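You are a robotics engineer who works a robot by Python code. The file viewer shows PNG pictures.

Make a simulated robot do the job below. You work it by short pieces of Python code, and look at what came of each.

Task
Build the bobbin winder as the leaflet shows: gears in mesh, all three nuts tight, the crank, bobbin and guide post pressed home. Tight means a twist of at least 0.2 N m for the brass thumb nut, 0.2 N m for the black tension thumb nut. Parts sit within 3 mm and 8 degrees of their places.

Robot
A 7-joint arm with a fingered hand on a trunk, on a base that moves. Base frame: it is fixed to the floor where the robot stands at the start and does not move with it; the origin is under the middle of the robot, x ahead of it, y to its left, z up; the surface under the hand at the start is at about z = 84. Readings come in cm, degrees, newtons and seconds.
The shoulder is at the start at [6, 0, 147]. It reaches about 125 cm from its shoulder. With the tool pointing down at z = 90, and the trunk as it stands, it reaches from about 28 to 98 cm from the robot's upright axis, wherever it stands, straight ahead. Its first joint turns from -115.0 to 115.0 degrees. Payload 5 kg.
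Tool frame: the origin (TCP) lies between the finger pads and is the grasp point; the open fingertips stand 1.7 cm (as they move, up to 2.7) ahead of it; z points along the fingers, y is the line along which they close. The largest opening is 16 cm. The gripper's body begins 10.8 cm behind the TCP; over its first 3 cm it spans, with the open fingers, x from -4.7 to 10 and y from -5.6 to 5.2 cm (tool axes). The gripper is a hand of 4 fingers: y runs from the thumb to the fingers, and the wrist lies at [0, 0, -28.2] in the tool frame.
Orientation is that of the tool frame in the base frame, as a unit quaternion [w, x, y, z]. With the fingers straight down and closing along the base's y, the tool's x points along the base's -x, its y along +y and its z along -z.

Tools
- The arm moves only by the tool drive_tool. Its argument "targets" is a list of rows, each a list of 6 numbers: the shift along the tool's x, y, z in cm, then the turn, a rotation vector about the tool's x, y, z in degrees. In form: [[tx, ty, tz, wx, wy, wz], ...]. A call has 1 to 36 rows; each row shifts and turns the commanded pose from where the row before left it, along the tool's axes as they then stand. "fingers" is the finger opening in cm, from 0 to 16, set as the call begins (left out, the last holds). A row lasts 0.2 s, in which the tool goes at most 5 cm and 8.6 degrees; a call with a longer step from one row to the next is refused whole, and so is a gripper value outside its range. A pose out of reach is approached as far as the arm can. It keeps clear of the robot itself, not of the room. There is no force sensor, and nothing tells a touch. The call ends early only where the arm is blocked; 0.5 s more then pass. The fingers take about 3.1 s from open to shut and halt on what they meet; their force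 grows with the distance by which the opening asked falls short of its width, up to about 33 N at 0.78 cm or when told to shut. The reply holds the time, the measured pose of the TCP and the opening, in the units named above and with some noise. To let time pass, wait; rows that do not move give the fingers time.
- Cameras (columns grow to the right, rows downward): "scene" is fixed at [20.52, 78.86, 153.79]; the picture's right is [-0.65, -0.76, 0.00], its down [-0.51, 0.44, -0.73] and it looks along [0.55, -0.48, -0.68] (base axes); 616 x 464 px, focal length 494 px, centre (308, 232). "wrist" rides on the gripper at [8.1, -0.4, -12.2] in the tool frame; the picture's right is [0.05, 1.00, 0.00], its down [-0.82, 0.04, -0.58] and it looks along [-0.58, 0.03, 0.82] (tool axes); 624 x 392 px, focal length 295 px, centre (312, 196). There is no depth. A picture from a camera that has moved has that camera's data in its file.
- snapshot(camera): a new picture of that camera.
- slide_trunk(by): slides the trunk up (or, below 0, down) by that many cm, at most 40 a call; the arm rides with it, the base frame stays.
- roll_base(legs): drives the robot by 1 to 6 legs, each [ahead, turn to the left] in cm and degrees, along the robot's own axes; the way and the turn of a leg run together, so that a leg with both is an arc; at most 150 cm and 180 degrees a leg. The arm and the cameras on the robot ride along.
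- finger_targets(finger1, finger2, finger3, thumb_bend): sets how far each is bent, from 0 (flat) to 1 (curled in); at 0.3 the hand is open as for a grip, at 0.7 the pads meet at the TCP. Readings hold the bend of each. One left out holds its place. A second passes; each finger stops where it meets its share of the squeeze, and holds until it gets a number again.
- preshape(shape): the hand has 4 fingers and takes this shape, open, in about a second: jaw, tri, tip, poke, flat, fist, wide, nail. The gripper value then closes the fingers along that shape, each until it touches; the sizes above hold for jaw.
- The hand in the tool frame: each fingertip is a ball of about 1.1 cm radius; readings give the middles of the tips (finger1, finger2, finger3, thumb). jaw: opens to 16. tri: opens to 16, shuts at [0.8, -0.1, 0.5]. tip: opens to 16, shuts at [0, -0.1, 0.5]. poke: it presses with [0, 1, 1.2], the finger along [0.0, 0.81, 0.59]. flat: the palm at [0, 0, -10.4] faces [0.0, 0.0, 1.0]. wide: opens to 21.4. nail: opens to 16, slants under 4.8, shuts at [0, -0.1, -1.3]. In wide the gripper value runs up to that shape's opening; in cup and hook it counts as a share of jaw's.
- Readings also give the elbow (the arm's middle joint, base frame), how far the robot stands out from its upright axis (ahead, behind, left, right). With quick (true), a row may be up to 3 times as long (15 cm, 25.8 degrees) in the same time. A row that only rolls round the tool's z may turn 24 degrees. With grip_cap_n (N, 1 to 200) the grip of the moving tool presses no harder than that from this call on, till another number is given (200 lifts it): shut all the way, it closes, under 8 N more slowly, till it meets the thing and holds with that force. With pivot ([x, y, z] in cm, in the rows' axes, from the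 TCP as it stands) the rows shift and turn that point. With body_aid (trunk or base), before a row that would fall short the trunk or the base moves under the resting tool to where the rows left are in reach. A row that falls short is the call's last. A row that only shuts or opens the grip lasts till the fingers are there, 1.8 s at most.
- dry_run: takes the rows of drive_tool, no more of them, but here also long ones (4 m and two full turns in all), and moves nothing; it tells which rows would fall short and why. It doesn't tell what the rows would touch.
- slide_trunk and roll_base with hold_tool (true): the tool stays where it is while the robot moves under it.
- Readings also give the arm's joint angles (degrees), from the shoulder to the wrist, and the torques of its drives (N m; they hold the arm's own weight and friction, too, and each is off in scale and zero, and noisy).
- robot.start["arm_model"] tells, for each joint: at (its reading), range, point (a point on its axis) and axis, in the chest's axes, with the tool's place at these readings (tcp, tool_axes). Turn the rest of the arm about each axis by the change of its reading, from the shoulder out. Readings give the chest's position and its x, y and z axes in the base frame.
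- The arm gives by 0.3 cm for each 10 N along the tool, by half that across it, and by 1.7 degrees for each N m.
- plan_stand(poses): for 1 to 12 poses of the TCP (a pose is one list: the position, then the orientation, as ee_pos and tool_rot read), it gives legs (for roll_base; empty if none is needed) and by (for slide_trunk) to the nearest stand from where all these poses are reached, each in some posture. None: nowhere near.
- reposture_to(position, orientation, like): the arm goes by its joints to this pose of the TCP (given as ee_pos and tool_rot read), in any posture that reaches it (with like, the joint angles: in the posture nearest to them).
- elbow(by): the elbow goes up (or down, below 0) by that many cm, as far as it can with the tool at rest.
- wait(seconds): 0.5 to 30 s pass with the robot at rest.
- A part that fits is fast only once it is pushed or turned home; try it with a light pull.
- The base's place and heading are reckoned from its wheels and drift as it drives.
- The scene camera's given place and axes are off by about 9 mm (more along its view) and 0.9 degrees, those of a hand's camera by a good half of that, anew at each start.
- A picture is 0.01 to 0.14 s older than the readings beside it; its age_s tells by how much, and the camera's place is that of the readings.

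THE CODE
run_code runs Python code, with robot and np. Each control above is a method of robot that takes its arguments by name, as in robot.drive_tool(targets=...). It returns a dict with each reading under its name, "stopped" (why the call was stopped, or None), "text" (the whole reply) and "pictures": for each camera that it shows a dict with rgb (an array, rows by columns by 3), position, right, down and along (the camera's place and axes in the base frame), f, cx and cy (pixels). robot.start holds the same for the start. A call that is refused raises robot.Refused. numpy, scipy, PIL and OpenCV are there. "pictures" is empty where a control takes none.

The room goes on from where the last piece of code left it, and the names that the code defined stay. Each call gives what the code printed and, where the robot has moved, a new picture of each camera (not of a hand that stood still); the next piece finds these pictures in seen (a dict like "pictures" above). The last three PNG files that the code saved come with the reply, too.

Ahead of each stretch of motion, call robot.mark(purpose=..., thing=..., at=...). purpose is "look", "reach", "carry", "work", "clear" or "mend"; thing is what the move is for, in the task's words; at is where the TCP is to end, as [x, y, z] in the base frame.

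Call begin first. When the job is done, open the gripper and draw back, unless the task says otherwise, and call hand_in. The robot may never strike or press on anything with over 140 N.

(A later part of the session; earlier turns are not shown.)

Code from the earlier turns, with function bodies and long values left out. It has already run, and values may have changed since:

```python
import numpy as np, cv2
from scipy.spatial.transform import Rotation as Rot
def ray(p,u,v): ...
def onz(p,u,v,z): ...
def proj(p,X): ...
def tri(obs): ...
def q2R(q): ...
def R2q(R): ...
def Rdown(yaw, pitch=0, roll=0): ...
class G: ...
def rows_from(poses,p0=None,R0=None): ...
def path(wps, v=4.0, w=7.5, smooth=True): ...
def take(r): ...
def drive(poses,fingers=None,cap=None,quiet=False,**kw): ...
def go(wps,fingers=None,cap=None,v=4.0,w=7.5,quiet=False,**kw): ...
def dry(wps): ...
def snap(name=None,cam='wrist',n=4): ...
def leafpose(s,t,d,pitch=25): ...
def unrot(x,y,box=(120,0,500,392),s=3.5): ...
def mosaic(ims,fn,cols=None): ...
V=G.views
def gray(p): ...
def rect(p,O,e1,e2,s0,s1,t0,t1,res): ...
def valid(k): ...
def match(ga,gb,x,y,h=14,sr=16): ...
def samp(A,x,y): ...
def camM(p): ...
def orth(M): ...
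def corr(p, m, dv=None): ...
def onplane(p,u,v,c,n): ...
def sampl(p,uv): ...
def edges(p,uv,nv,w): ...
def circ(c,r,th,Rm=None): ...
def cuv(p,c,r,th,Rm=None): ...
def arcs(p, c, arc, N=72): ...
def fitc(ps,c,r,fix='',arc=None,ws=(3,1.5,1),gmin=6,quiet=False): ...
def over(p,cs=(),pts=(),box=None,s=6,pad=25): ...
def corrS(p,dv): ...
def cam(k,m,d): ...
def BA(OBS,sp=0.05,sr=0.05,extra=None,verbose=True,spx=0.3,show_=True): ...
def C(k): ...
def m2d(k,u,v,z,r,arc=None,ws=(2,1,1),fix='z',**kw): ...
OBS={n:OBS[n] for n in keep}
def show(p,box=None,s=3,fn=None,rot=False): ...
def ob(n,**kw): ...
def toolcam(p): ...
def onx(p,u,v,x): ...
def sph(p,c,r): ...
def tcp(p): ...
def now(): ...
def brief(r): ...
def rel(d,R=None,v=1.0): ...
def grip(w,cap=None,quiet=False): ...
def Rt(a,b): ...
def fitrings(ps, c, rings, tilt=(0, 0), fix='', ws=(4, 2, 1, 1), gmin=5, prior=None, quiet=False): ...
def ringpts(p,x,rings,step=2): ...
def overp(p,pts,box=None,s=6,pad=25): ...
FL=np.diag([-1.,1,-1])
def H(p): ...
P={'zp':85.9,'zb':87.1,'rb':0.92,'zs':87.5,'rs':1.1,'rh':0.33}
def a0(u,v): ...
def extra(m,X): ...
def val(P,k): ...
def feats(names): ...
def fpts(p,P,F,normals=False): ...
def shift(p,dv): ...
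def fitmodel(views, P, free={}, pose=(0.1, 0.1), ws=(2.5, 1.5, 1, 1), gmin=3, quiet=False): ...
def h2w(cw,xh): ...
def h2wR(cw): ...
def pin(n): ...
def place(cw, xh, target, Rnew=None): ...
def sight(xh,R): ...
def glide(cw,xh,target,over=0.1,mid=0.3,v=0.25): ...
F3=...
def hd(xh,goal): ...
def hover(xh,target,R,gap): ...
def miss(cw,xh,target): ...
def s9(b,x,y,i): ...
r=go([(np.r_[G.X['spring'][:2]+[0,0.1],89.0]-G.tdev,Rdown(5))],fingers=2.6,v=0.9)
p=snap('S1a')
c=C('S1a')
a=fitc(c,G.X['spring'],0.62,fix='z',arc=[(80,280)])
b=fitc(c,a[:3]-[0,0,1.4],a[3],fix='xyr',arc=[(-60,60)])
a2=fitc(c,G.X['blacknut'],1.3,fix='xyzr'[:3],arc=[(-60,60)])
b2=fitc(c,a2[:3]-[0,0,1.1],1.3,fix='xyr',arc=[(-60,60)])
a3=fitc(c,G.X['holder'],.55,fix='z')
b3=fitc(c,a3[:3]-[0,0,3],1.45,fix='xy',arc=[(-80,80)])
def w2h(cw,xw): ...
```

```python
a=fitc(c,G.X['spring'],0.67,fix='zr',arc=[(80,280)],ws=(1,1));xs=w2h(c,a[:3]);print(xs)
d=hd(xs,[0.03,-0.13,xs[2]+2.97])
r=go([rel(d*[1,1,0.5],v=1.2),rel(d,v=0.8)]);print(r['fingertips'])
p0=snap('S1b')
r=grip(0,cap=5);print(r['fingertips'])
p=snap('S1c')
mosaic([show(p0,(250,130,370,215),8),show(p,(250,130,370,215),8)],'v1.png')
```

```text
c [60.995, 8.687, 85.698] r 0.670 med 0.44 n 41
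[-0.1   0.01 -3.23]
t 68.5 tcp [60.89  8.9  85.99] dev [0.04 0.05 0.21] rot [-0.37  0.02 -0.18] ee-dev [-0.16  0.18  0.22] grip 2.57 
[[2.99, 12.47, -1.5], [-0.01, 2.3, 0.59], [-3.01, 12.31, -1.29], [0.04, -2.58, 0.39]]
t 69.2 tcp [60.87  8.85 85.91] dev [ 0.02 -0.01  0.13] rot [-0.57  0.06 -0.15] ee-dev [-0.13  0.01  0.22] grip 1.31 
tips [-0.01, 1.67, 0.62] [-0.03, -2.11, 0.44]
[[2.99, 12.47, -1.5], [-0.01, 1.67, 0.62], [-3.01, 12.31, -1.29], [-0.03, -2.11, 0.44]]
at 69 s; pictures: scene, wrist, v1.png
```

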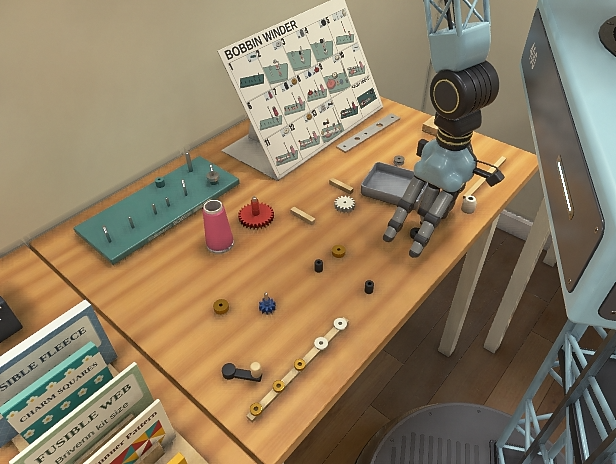

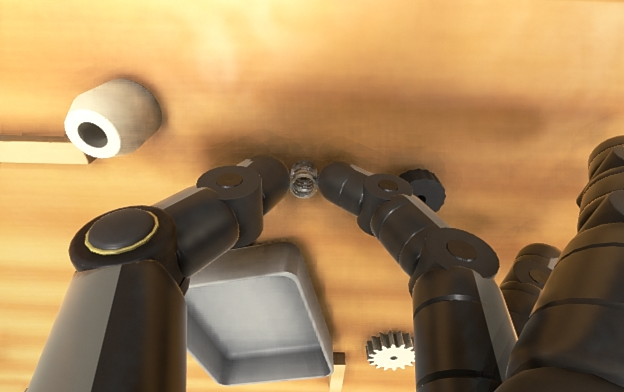

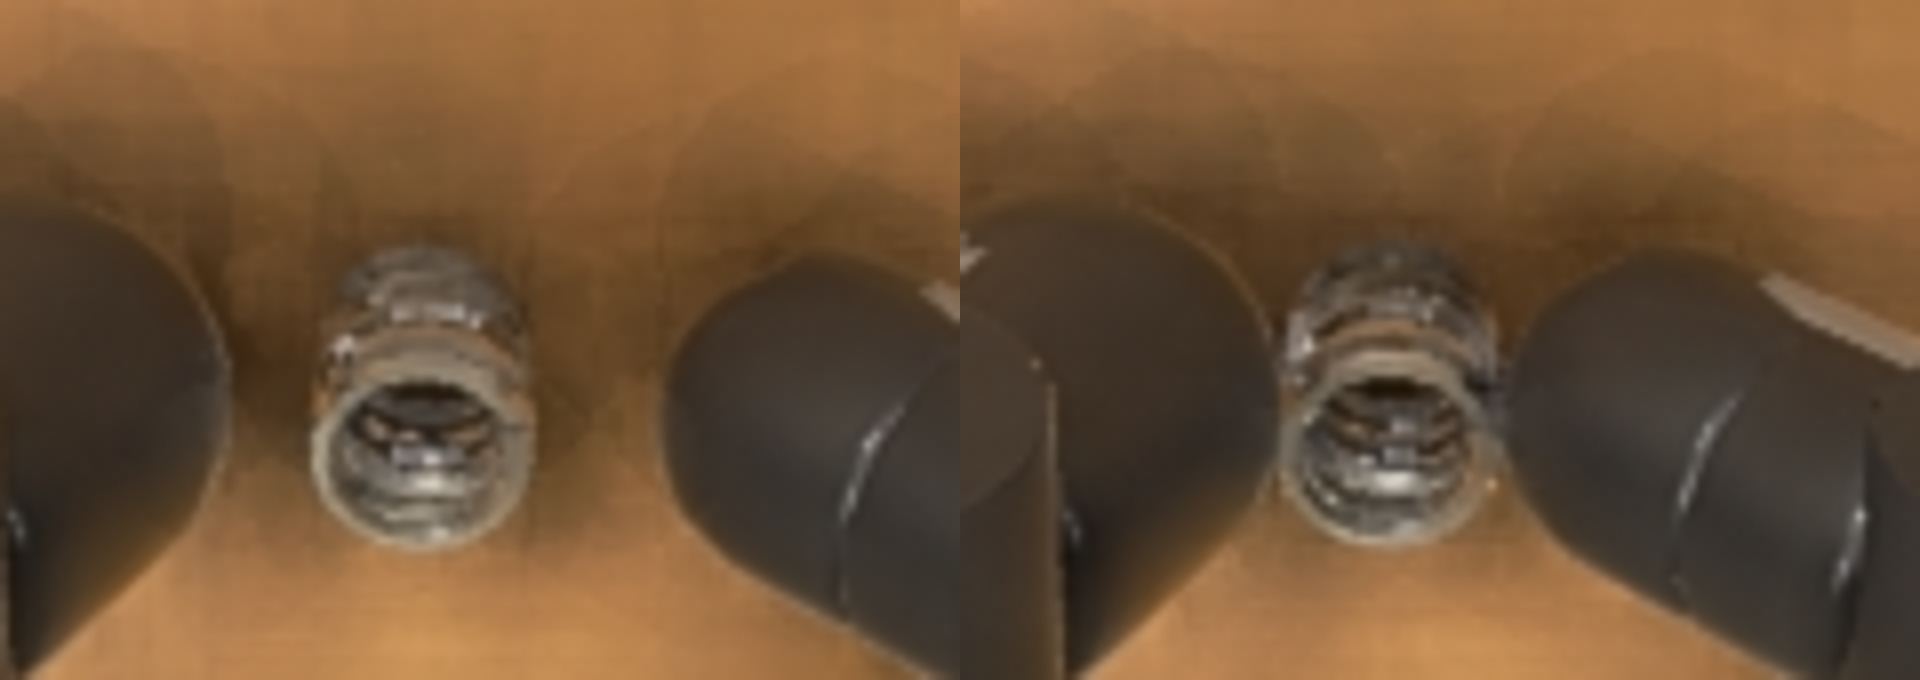

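```python
SPR=[(0,.70,[(125,235)]),(0,.55,[(-50,50)]),(-1.5,.68,[(-45,45)])]
x2=fitrings(H(p),onz(H(p),304,186,-0.26),SPR,fix='zab',ws=(1.5,1))
hb=x2[:3]-[0,0,1.5];R=Rdown(7);G.pdev=np.array([0.0,-0.16,-0.05]);hp=hover(hb,pin('T'),R,1.1)
robot.mark(purpose="carry",thing="spring",at=[101.4,35.6,90.2])
r=go([rel([0,0,1.6],v=0.8),([65,12,95],R,3),([90,30,99],R),(hp+[-1,-0.3,3],R,3),(hp,R,1.5)])
p=snap('T3a',n=6);print(r['fingertips'])
F2=feats(['SP.tip','SP.side','SP.base','PB.base','PB.side','PB.tip'])
_,(cw,)=fitmodel([(C(p),F2)],P,ws=(4,2,1,1))
x3=fitrings(H(p),x2[:3],SPR,fix='z',prior=[.3,.3,.1,5,5],ws=(2,1.5,1))
hb=x3[:3]-1.5*Rt(*x3[3:])[:,2];miss(cw,hb,pin('T'))
overp(cw,list(fpts(cw,P,F2))+[h2w(cw,q) for q in ringpts(H(p),x3,SPR)]+[pin('T')],box=(260,110,520,280),s=6).save('v1.png')
```

```text
c [0.144, -0.157, -0.26] tilt [0.0, 0.0] med 0.26 n 53
t 73.9 tcp [100.47  35.38  93.83] dev [-0.13 -0.15  0.02] rot [-0.33  0.06 -0.18] ee-dev [-0.03 -0.01  0.13] grip 0.8 
[[2.97, 10.97, -0.26], [0.0, 1.36, 0.71], [-3.01, 11.43, -0.58], [0.01, -1.82, 0.39]]
view [0.047, 0.002, -0.075, 0.093, 0.07, -0.116] sd [0.03, 0.03, 0.02, 0.07, 0.09, 0.06]
c [0.014, -0.129, -0.26] tilt [-1.9, -10.0] med 0.37 n 58
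gap 1.11 miss at meeting [0.05 0.01] pdev [-0.1  -0.14 -0.06]
at 74 s; pictures: scene, wrist, v1.png
```

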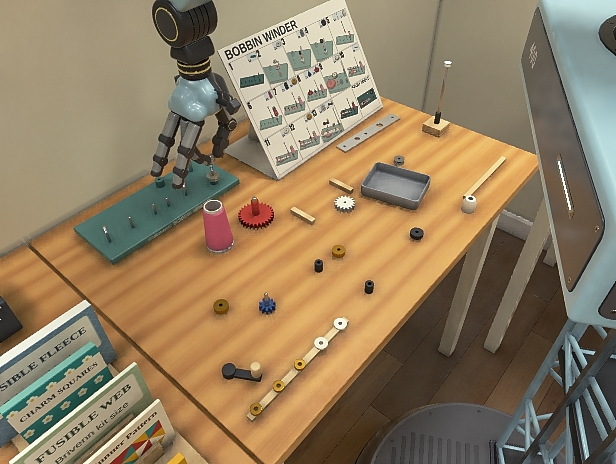

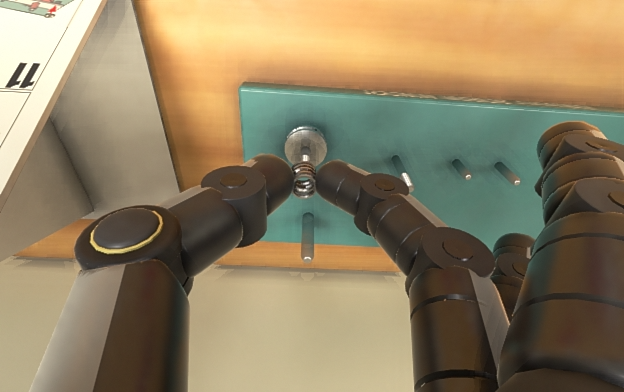

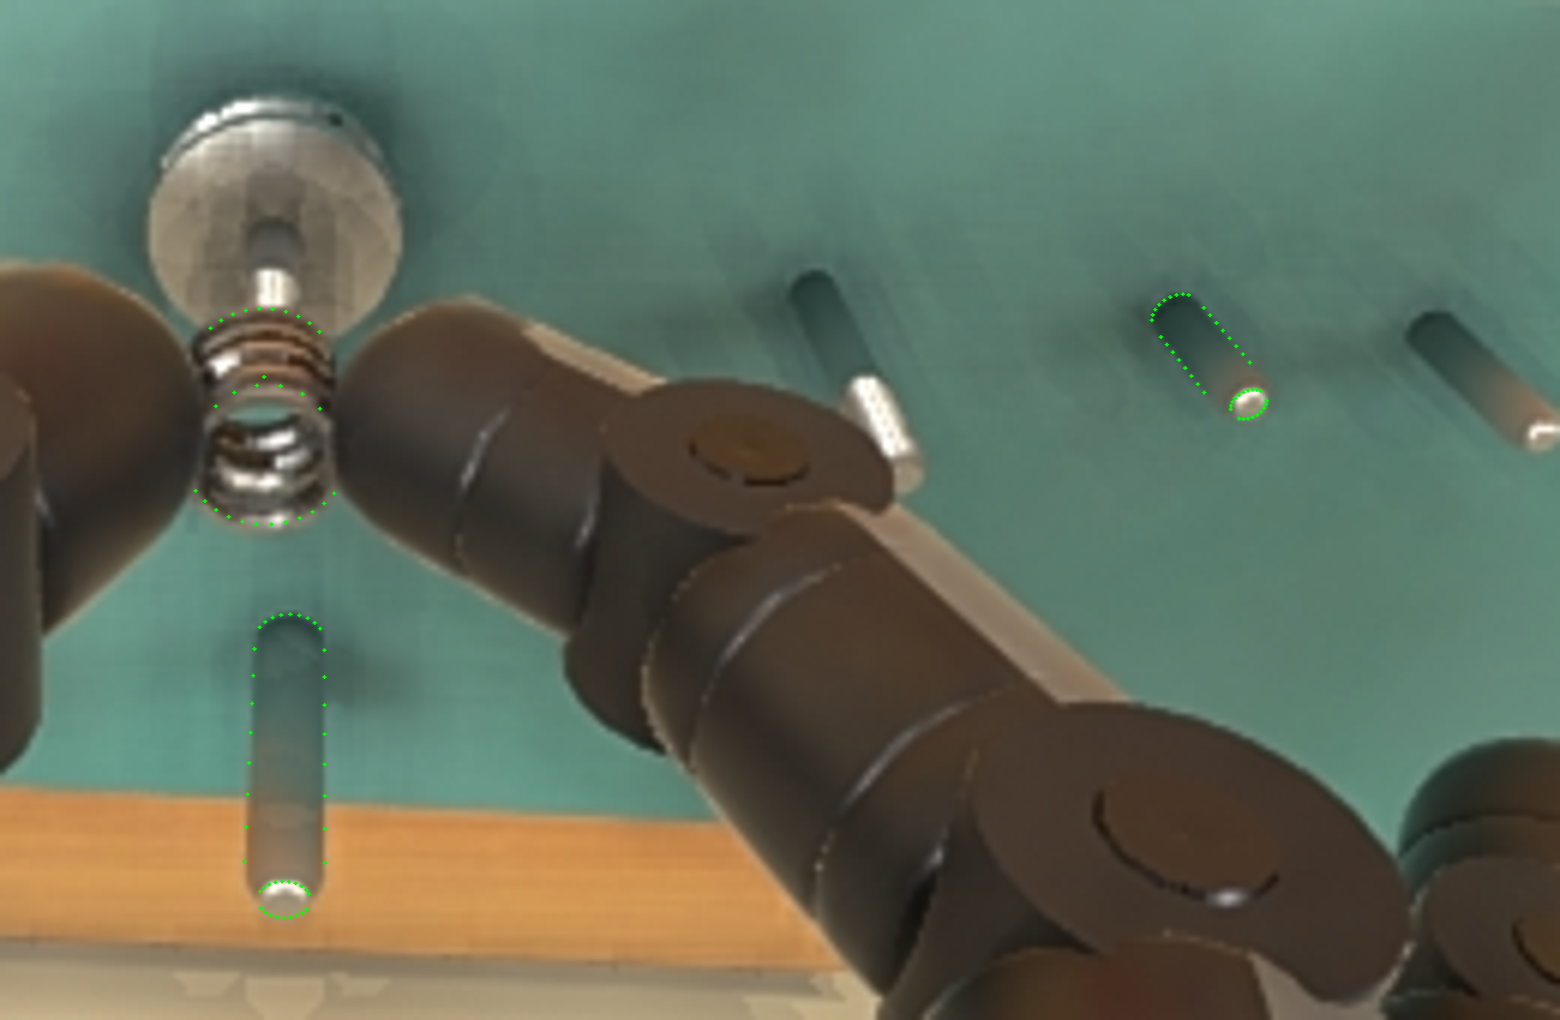

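```python
wp=glide(cw,hb,pin('T'),over=0.05,v=0.35);wp.append((wp[-1][0]+[0.03,0,-0.9],G.R,0.35))
r=go(wp);print(r['fingertips'])
p=snap('T3b',n=4)
show(p,(250,110,370,220),7,'v1.png');
```

```text
t 76.0 tcp [101.21  35.5   91.75] dev [-0.08 -0.11  0.  ] rot [-0.22 -0.03 -0.22] ee-dev [-0.09  0.01  0.06] grip 0.8 
[[2.97, 10.97, -0.26], [0.0, 1.36, 0.71], [-3.01, 11.43, -0.58], [0.01, -1.82, 0.39]]
at 76 s; pictures: scene, wrist, v1.png
```

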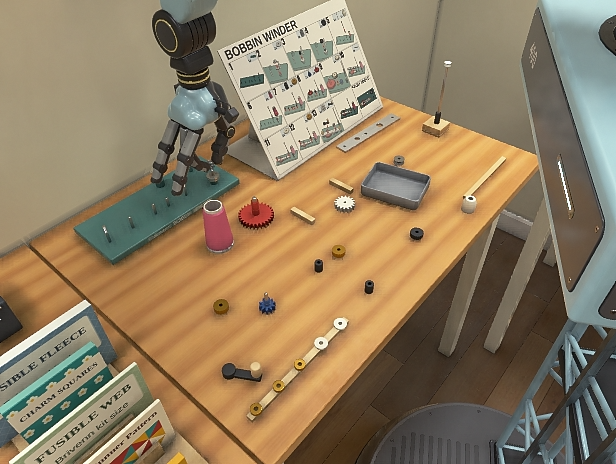

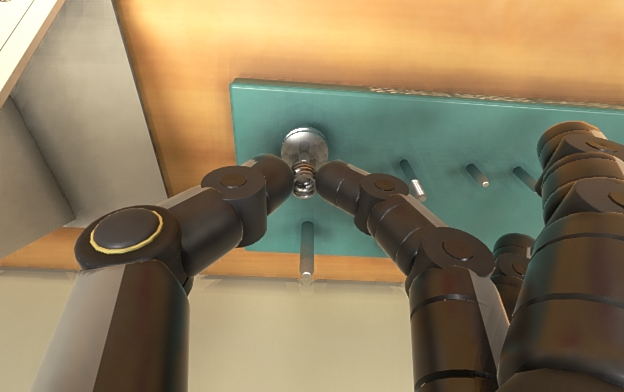

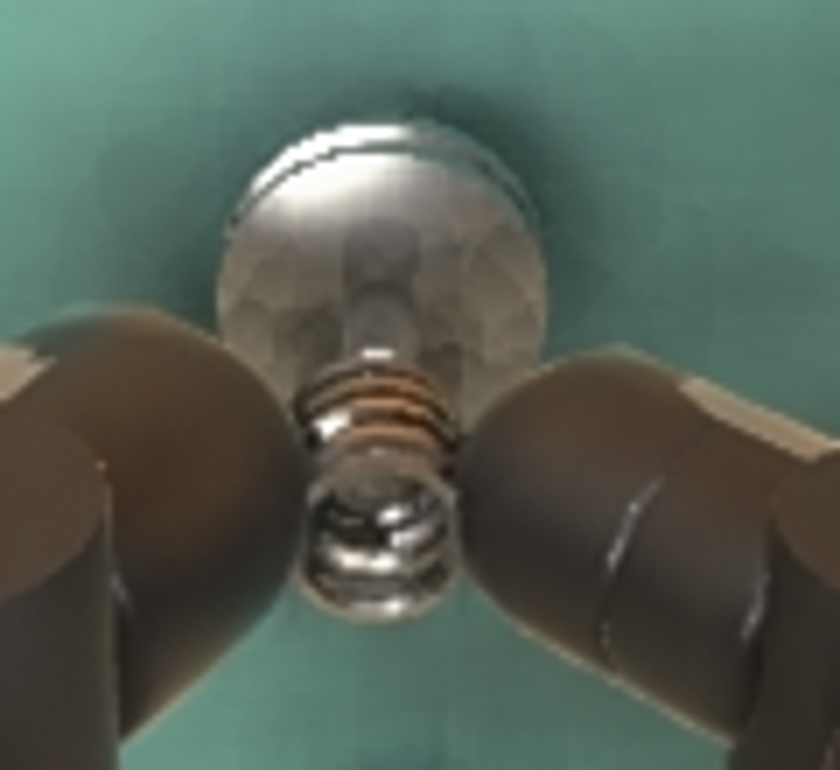

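```python
r=go([rel([0.04,0,-1.65],v=0.6)])
robot.mark(purpose="clear",thing="spring",at=[100,35.5,97])
r=grip(3.0,cap=5)
r=go([rel([0,0,3.5],v=2),rel([-1.5,0,7],v=3)])
p=snap('T3c');im=show(p,(260,80,360,180),6)
robot.mark(purpose="reach",thing="black tension thumb nut",at=[61.1,14.7,86])
R=Rdown(15)
r=go([([92,31,98.5],Rdown(10)),([64,16,94],R),(np.r_[G.X['blacknut'][:2]+[0,0.15],88.8]-G.tdev*[0.5,1,1],R,2)],fingers=4.0)
p=snap('N1a');print(r['fingertips'])
c=C(p);NUT=[(0,.29,None),(0,1.3,[(-75,75),(105,255)]),(-0.95,1.3,[(-60,60)])]
x=fitrings(H(p),w2h(c,G.X['blacknut']),NUT,fix='ab')
mosaic([im,overp(H(p),ringpts(H(p),x,NUT),box=(255,105,355,205),s=8)],'v1.png')
```

```text
t 77.3 tcp [101.36  35.57  90.23] dev [ 0.03 -0.04  0.13] rot [-0.28  0.01 -0.06] ee-dev [0.01 0.05 0.07] grip 0.8 
t 79.0 tcp [101.36  35.56  90.24] dev [ 0.04 -0.06  0.14] rot [-0.28 -0.02 -0.06] ee-dev [0.01 0.04 0.07] grip 3.01 
tips [0.0, 2.64, 0.56] [0.07, -2.8, 0.38]
t 80.7 tcp [99.53 35.54 97.09] dev [-0.3  -0.07 -0.  ] rot [-0.26 -0.15 -0.06] ee-dev [-0.19  0.09 -0.08] grip 3.01 
t 84.2 tcp [61.03 14.73 88.65] dev [-0.02 -0.03  0.1 ] rot [-0.23  0.07 -0.33] ee-dev [-0.1  -0.02  0.09] grip 4.06 
[[2.98, 12.28, -1.29], [0.04, 3.07, 0.62], [-3.03, 12.44, -1.42], [-0.03, -3.32, 0.46]]
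c [0.023, 0.003, -2.996] tilt [0.0, 0.0] med 0.35 n 110
at 84 s; pictures: scene, wrist, v1.png
```

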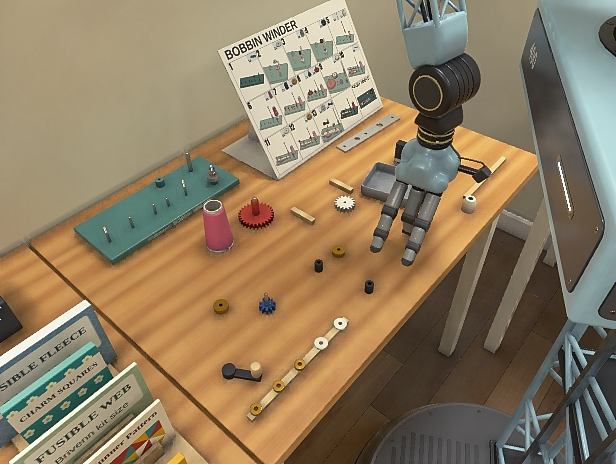

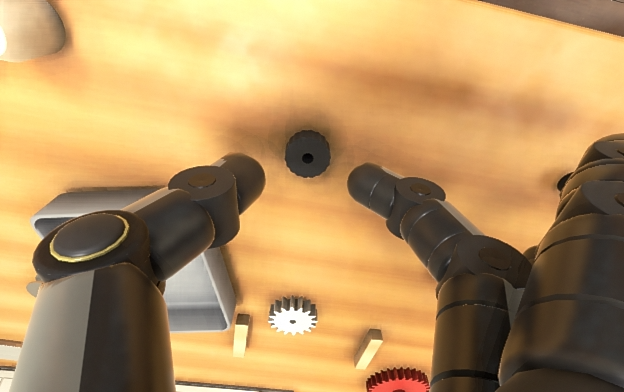

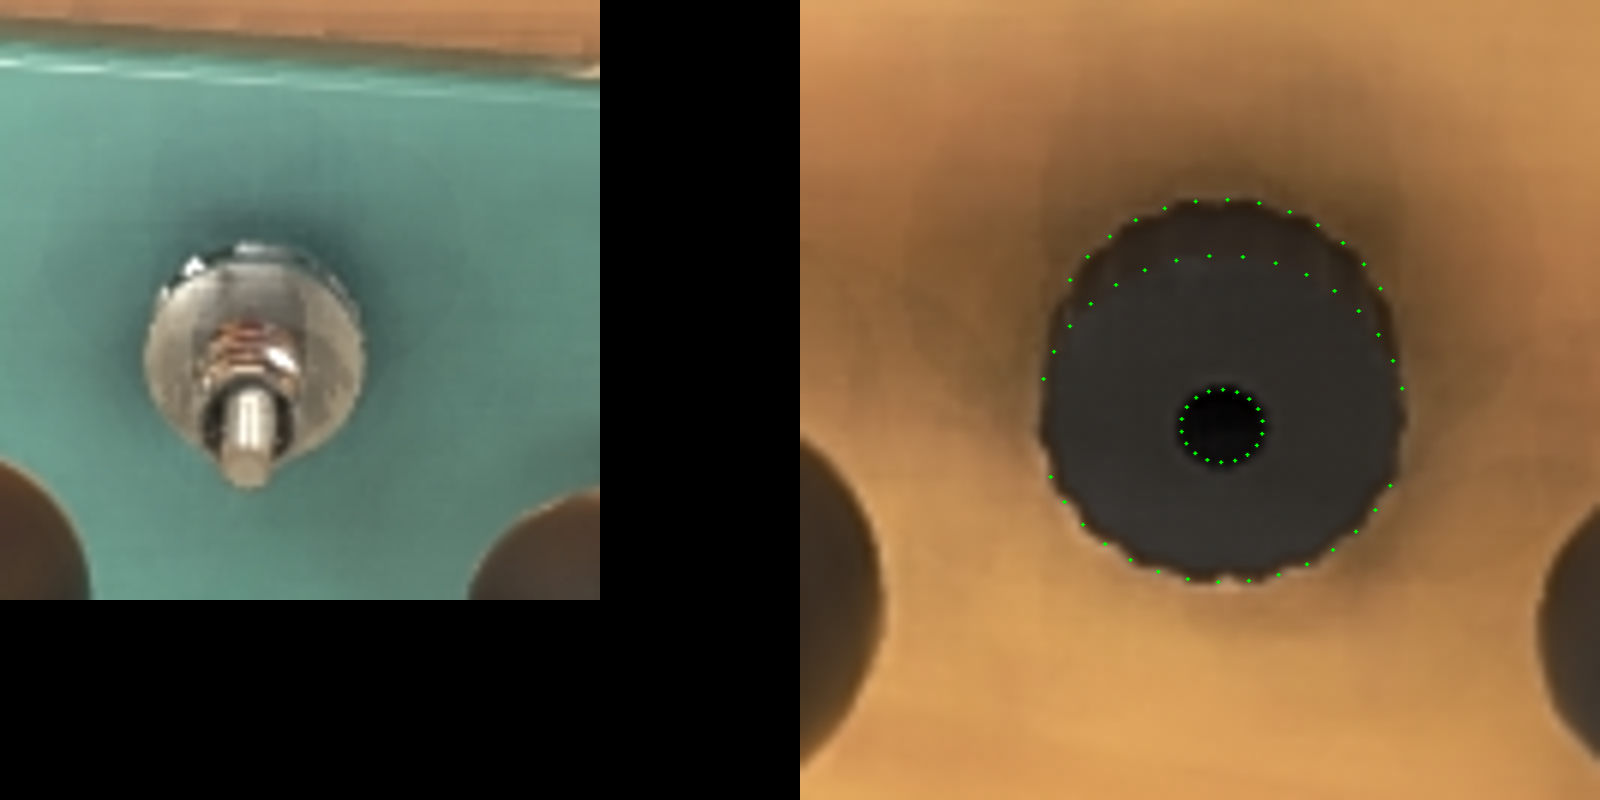

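```python
NUT=[(0,.325,None),(0,1.3,[(125,235)]),(-0.95,1.3,[(-55,55)])]
x=fitrings(H(p),x[:3],NUT,fix='ab')
d=hd(x,[0.03,-0.13,x[2]+2.78])
r=go([rel(d*[1,1,0.5],v=1.2),rel(d,v=0.8)]);print(r['fingertips'])
p0=snap('N1b');x1=fitrings(H(p0),[0,-0.13,-0.25],NUT,fix='ab')
r=grip(0,cap=12);print(r['fingertips'])
p=snap('N1c');x2=fitrings(H(p),x1[:3],NUT,prior=[.3,.3,.1,5,5])
mosaic([show(p0,(250,130,370,215),8),overp(H(p),ringpts(H(p),x2,NUT),box=(250,130,370,215),s=8)],'v1.png')
```

```text
c [0.057, 0.003, -3.042] tilt [0.0, 0.0] med 0.13 n 82
t 85.5 tcp [60.95 14.76 85.84] dev [-0.09 -0.13  0.07] rot [-0.31  0.09 -0.22] ee-dev [-0.14 -0.02  0.11] grip 4.06 
[[2.98, 12.28, -1.29], [0.04, 3.07, 0.62], [-3.03, 12.44, -1.42], [-0.03, -3.32, 0.46]]
c [0.118, -0.104, -0.376] tilt [0.0, 0.0] med 0.15 n 82
t 87.2 tcp [60.94 14.77 85.85] dev [-0.1  -0.12  0.08] rot [-0.32  0.08 -0.22] ee-dev [-0.15 -0.01  0.11] grip 2.21 
tips [-0.02, 1.91, 0.51] [0.01, -2.27, 0.43]
[[2.95, 10.78, -0.19], [-0.02, 1.91, 0.51], [-3.03, 11.16, -0.54], [0.01, -2.27, 0.43]]
c [0.135, -0.089, -0.303] tilt [1.3, 0.4] med 0.15 n 87
at 87 s; pictures: scene, wrist, v1.png
```

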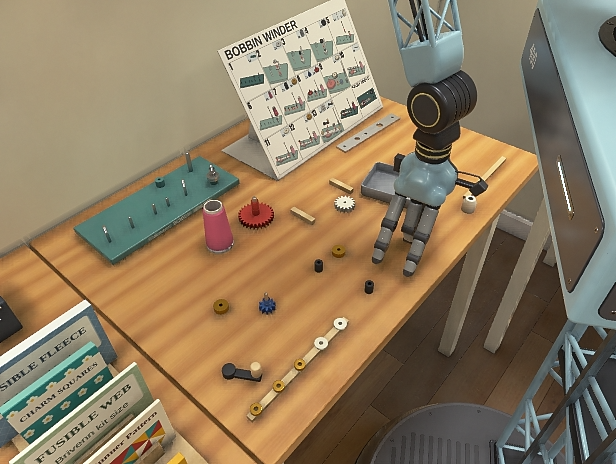

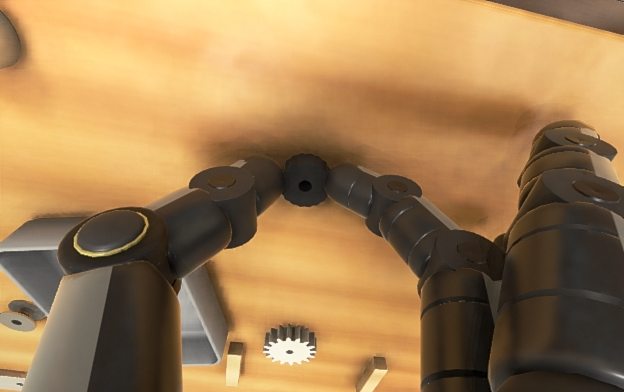

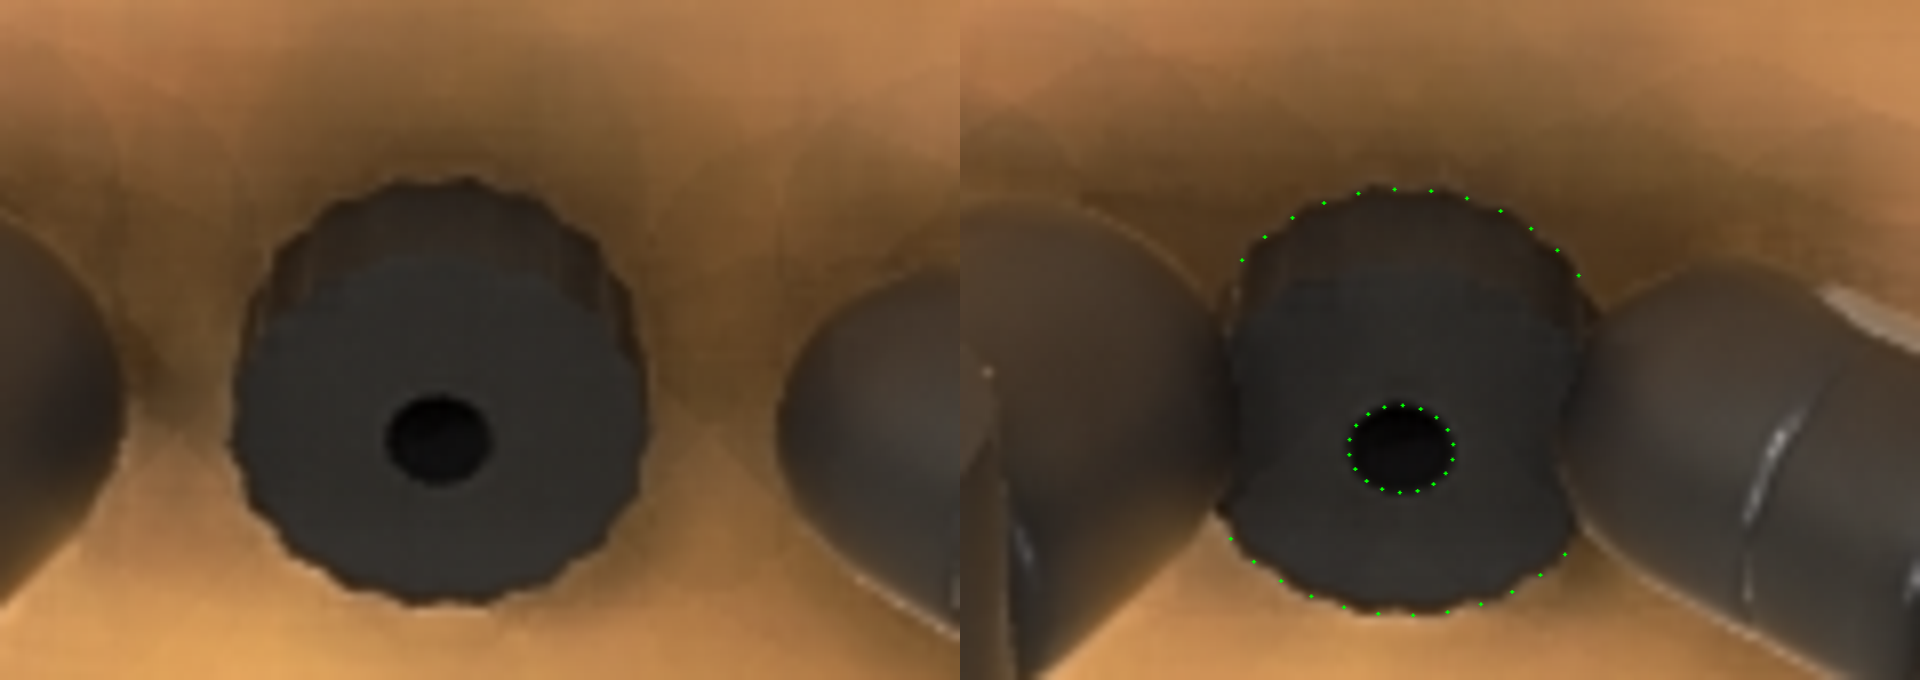

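```python
P['zd']=87.95;P['rd']=1.395
_,(c3,)=fitmodel([(C('T3c'),F3[2:])],P,ws=(4,2,1,1))
FD=[('ring',('Tx','Ty'),'zd','rd',[(60,130),(230,300)],60)]
Q,_=fitmodel([(c3,FD)],P,{'zd':0.2,'rd':0.02},pose=(0.001,0.001));P.update(Q)
hb=x2[:3]-[0,0,1.4];R=Rdown(60);G.pdev=np.array([-0.05,-0.12,-0.05]);hp=hover(hb,pin('T'),R,1.1)
dry([(hp,R),(hp,Rdown(-45)),(hp,Rdown(-150))])
robot.mark(purpose="carry",thing="black tension thumb nut",at=[101.4,35.4,92.3])
r=go([rel([0,0,1.6],v=0.8),([65,16,95],Rdown(18),3),([90,30,100],Rdown(50)),(hp+[-0.8,-0.5,3],R,3),(hp,R,1.5)])
p=snap('T4a',n=6);print(r['fingertips'],r['joint angles'])
x3=fitrings(H(p),x2[:3],NUT,prior=[.3,.3,.1,5,5],ws=(2,1.5,1))
cw=C(p)
overp(cw,list(fpts(cw,P,F3+FD))+[h2w(cw,q) for q in ringpts(H(p),x3,NUT)]+[pin('T')],box=(160,110,460,320),s=5).save('v1.png')
```

```text
view [0.032, -0.03, -0.068, 0.144, 0.048, -0.131] sd [0.03, 0.03, 0.02, 0.06, 0.08, 0.05]
{'zd': (np.float64(87.96), np.float64(0.049)), 'rd': (np.float64(1.402), np.float64(0.009))}
view [0.0, -0.0, -0.0, -0.0, -0.0, -0.0] sd [0.0, 0.0, 0.0, 0.0, 0.0, 0.0]
every row is in reach
fingertips at the last pose, as now bent (base frame): [[108.9, 26.9, 94.0], [101.9, 33.2, 93.2], [103.9, 23.6, 94.3], [99.8, 36.8, 93.4]]
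t 91.8 tcp [100.81  34.69  93.86] dev [-0.19 -0.1   0.11] rot [-0.04 -0.23 -0.09] ee-dev [-0.21 -0.07  0.2 ] grip 2.21 
[[2.97, 10.25, 0.17], [-0.02, 1.91, 0.51], [-2.92, 9.51, 0.4], [-0.02, -2.3, 0.27]] [40.1, 68.9, 13.7, 86.7, -28.5, 27.7, -124.1]
c [0.142, -0.086, -0.323] tilt [1.2, 0.9] med 0.12 n 87
at 92 s; pictures: scene, wrist, v1.png
```

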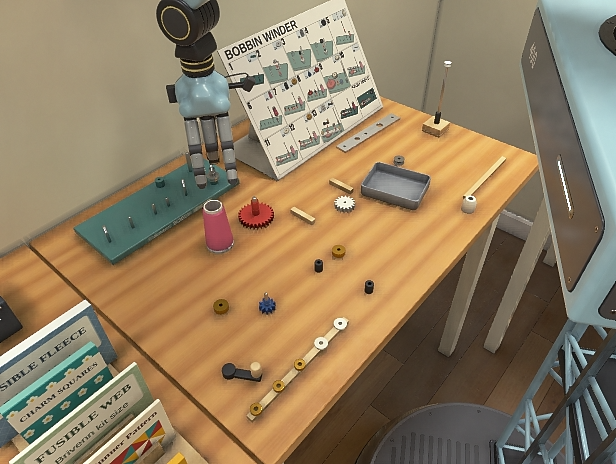

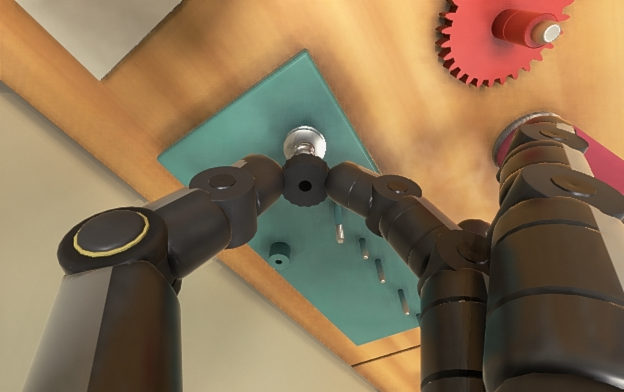

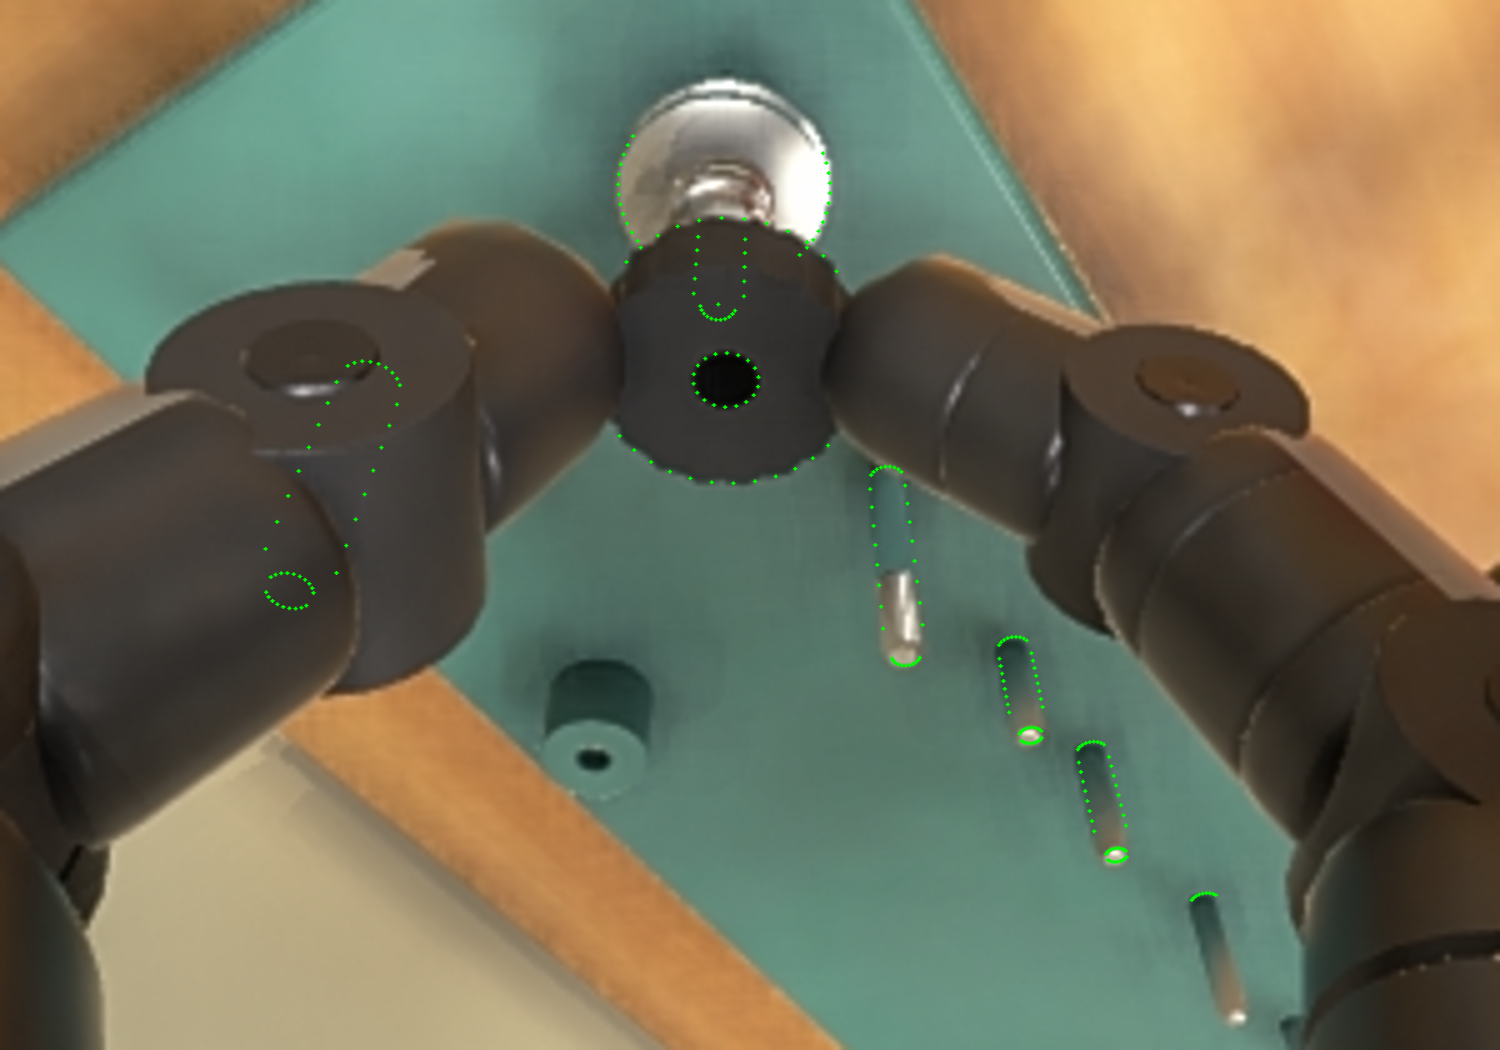

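```python
F4=FD+feats(['SR.upper','SR.tip','PB.base','PB.side','PB.tip','PW.base','PW.side','PW.tip','PR.base','PR.side','PR.tip','SK.sock'])
_,(cw,)=fitmodel([(C(p),F4)],P,ws=(3,2,1,1))
G.pv+=[(c3,F3[2:]+FD),(cw,F4)]
free={k:0.05 for k in P if k[-1] in'xyz' or k in('zp','zb','zs','zd','rs','rh')}
Q,cs=fitmodel(G.pv,P,free,pose=(0.05,0.07),ws=(1,1),quiet=True);P.update(Q);print({k:round(float(P[k]),2) for k in free})
G.pv=[(c,F) for c,(_,F) in zip(cs,G.pv)];cw=cs[-1]
hb=x3[:3]-1.4*Rt(*x3[3:])[:,2];m_=miss(cw,hb,pin('T'))
wp=glide(cw,hb,pin('T'),over=-0.05);wp.append((wp[-1][0]+[0.02,0.03,-0.35],G.R,0.2))
r=go(wp);print(r['fingertips'],r['joint torques'])
p=snap('T4b',n=4)
_,(cw,)=fitmodel([(C(p),F4)],P,ws=(3,2,1,1))
x4=fitrings(H(p),x3[:3],NUT,tilt=x3[3:],prior=[.3,.3,.1,5,5],ws=(2,1,1))
print(h2w(cw,x4[:3]-1.4*Rt(*x4[3:])[:,2])-pin('T'),h2w(cw,[0,0,0])-G.p)
show(p,(250,110,370,220),7,'v1.png');
```

```text
view [-0.042, -0.088, 0.091, -0.033, 0.118, 0.012] sd [0.02, 0.02, 0.03, 0.06, 0.06, 0.03]
{'zp': 85.91, 'zb': 87.09, 'zs': 87.49, 'rs': 0.99, 'rh': 0.29, 'Tx': 101.41, 'Ty': 35.32, 'Tz': 90.91, 'SRx': 101.94, 'SRy': 42.22, 'SRz': 90.09, 'PBx': 101.41, 'PBy': 46.85, 'PBz': 88.05, 'PWx': 101.04, 'PWy': 50.14, 'PWz': 88.39, 'PRx': 100.42, 'PRy': 55.66, 'PRz': 88.64, 'SLx': 99.88, 'SLy': 60.98, 'SLz': 89.63, 'SPx': 108.69, 'SPy': 36.75, 'SPz': 90.82, 'SKx': 108.81, 'SKy': 44.51, 'zd': 87.98}
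gap 1.31 miss at meeting [-0.18  0.04] pdev [-0.25 -0.19  0.18]
t 93.6 tcp [101.31  35.25  92.23] dev [-0.25 -0.19  0.08] rot [-0.05 -0.2  -0.1 ] ee-dev [-0.21 -0.08  0.15] grip 2.28 
[[2.97, 10.25, 0.17], [-0.02, 1.91, 0.51], [-2.92, 9.51, 0.4], [-0.02, -2.3, 0.27]] [-1.45, -49.71, 3.28, -9.15, -0.4, -0.56, 0.22]
view [0.076, -0.033, -0.014, -0.007, 0.098, 0.033] sd [0.02, 0.02, 0.03, 0.05, 0.05, 0.03]
c [0.128, -0.075, -0.308] tilt [1.4, 3.2] med 0.13 n 87
[ 0.02 -0.08 -0.41] [-0.19 -0.22  0.06]
at 94 s; pictures: scene, wrist, v1.png
```

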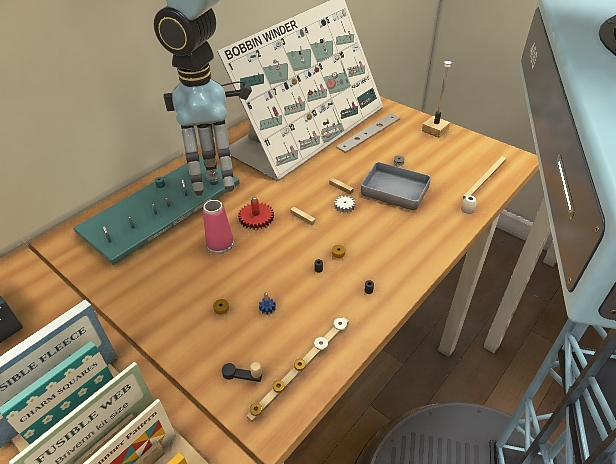

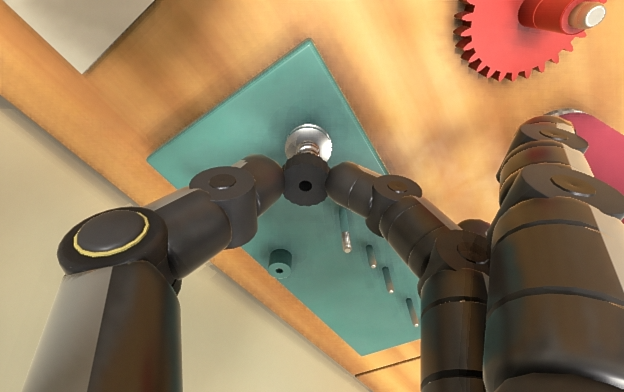

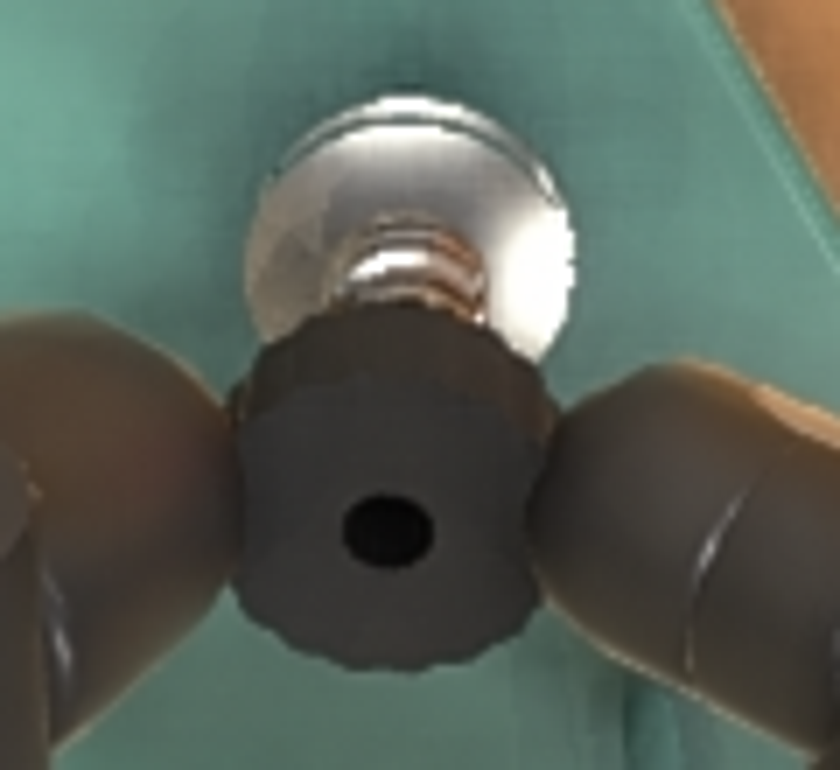

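```python
robot.mark(purpose="work",thing="black tension thumb nut",at=[101.4,35.4,91.3])
def nutstate(name,F,x0,n='T',h=1.4,rings=None):
    p=snap(name,n=4);_,(cw,)=fitmodel([(C(p),F)],P,ws=(3,2,1,1),quiet=True)
    x=fitrings(H(p),x0[:3],rings or NUT,tilt=x0[3:],prior=[.3,.3,.15,5,5],ws=(2,1,1))
    print('top-pin',h2w(cw,x[:3])-pin(n),'pdev',h2w(cw,[0,0,0])-G.p,'tq',G.last['joint torques'],G.last['fingertips'][1],G.last['fingertips'][3]);return p,cw,x
r=go([rel(G.R@FL@[-0.06,0,-0.45],v=0.2)])
p,cw,x4=nutstate('T4c',F4,x4)
show(p,(250,110,370,220),7,'v1.png');
```

```text
t 94.6 tcp [101.41  35.29  91.81] dev [-0.12 -0.09  0.11] rot [-0.   -0.27 -0.12] ee-dev [-0.14  0.11  0.11] grip 2.18 
c [0.106, -0.016, -0.353] tilt [0.4, 0.5] med 0.12 n 87
top-pin [-0.03 -0.04  0.57] pdev [-0.21 -0.19  0.13] tq [-1.51, -51.12, 2.67, -10.69, -0.41, -0.96, 0.18] [0.07, 1.98, 0.61] [-0.07, -2.16, 0.34]
at 95 s; pictures: scene, wrist, v1.png
```

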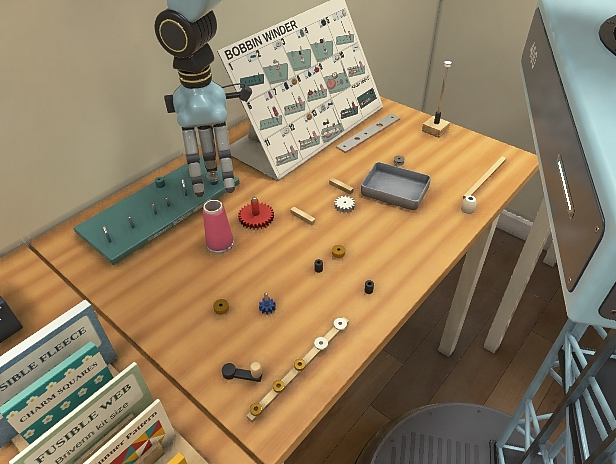

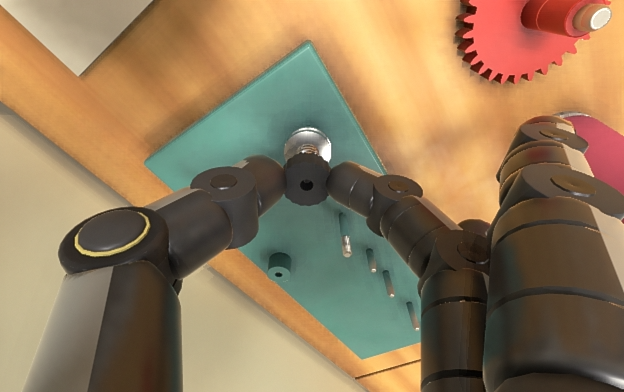

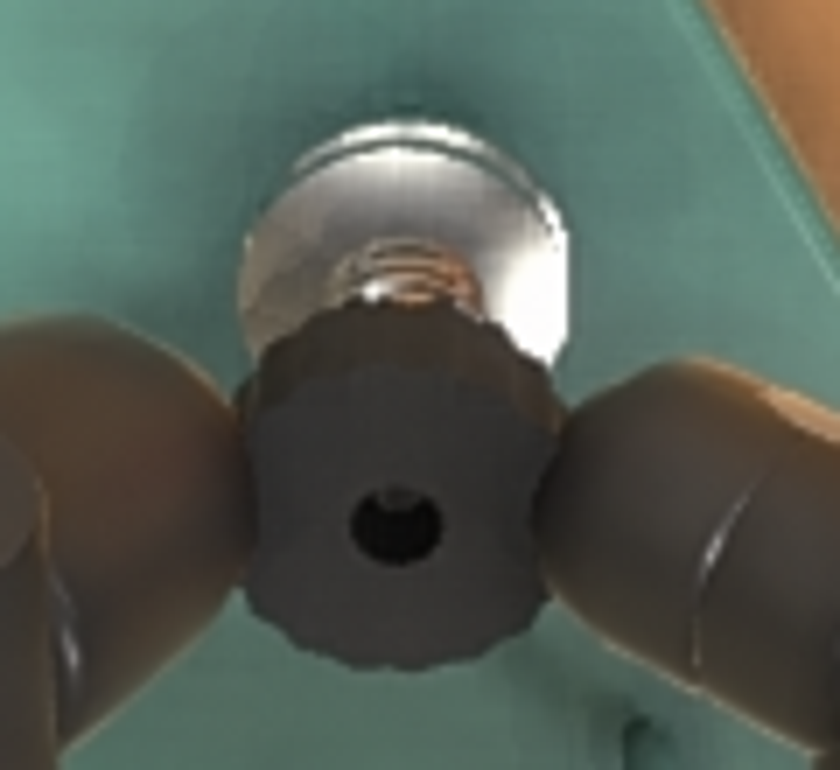

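```python
r=go([rel(G.R@FL@[0,0.05,-0.25],v=0.15)])
p,cw,x4=nutstate('T4d',F4,x4)
show(p,(250,110,370,220),7,'v1.png');
```

```text
t 95.3 tcp [101.47  35.32  91.87] dev [-0.02 -0.09  0.43] rot [ 0.05 -0.4  -0.07] ee-dev [-0.14 -0.07  0.34] grip 2.2 
c [0.096, -0.005, -0.258] tilt [0.5, 0.7] med 0.13 n 87
top-pin [-0.03 -0.05  0.57] pdev [-0.16 -0.23  0.29] tq [-1.09, -46.52, 3.55, -8.58, -0.25, -0.69, 0.13] [0.07, 1.98, 0.61] [-0.07, -2.16, 0.34]
at 95 s; pictures: scene, wrist, v1.png
```

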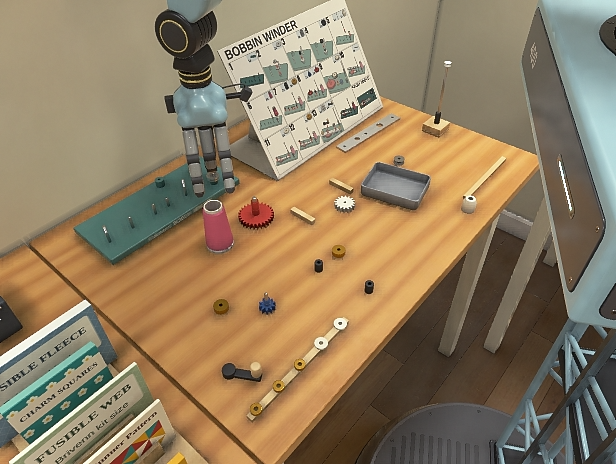

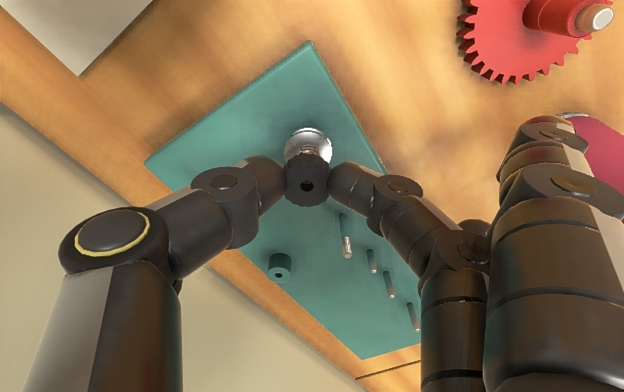

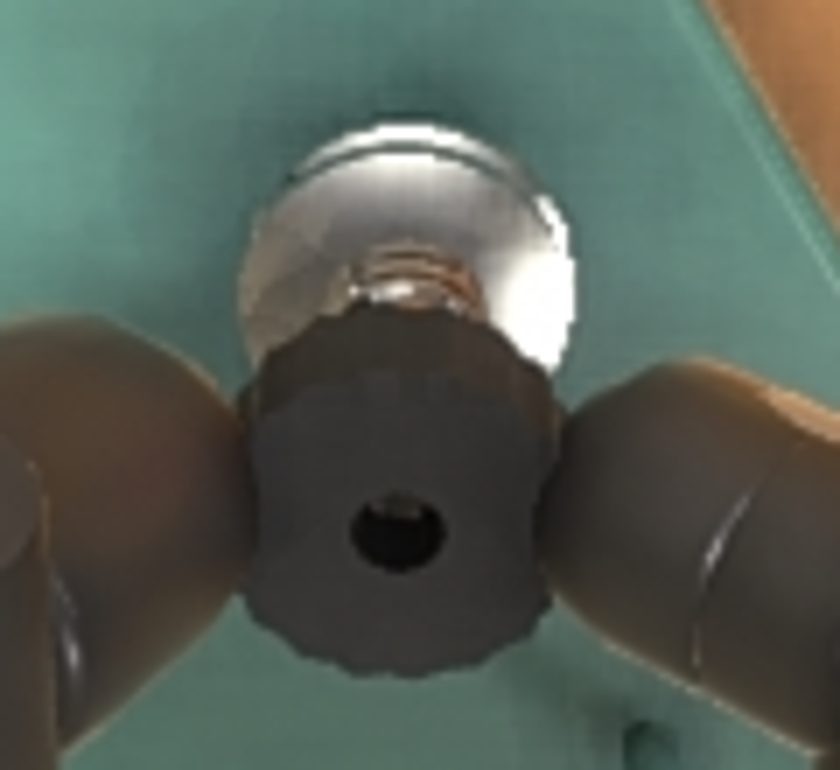

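```python
def yawof(R): 
    h=R@FL;return np.degrees(np.arctan2(h[1,0],h[0,0]))
def turn(dyaw,xh,dz=0,d=(0,0),step=8.0,**kw):
    n=int(np.ceil(abs(dyaw)/step));piv=G.p+G.R@FL@np.r_[xh[:2],0];poses=[]
    for i in range(1,n+1):
        f=i/n;Rz=Rot.from_euler('z',dyaw*f,degrees=True).as_matrix()
        poses.append((piv+Rz@(G.p-piv)+np.r_[np.array(d)*f,dz*f],Rz@G.R))
    return drive(poses,**kw)
r=turn(-80,[0.05,-0.03],dz=0.0)
F5=FD+feats(['SR.base','SR.side','SR.tip','SP.tip','SP.side','SP.base'])
p,cw,x4=nutstate('T4e',F5,x4)
overp(cw,list(fpts(cw,P,F5)),box=(230,60,480,270),s=5).save('v1.png')
```

```text
t 97.7 tcp [101.37  35.46  91.75] dev [-0.13 -0.03  0.3 ] rot [0.04 0.15 0.06] ee-dev [-0.19  0.05  0.4 ] grip 2.24 
c [0.056, -0.03, -0.238] tilt [-0.6, 1.7] med 0.14 n 81
top-pin [-0.05  0.03  0.56] pdev [-0.17 -0.09  0.26] tq [-1.14, -48.44, -1.22, -10.04, -0.31, -1.13, 0.14] [0.07, 1.98, 0.61] [-0.07, -2.16, 0.34]
at 98 s; pictures: scene, wrist, v1.png
```

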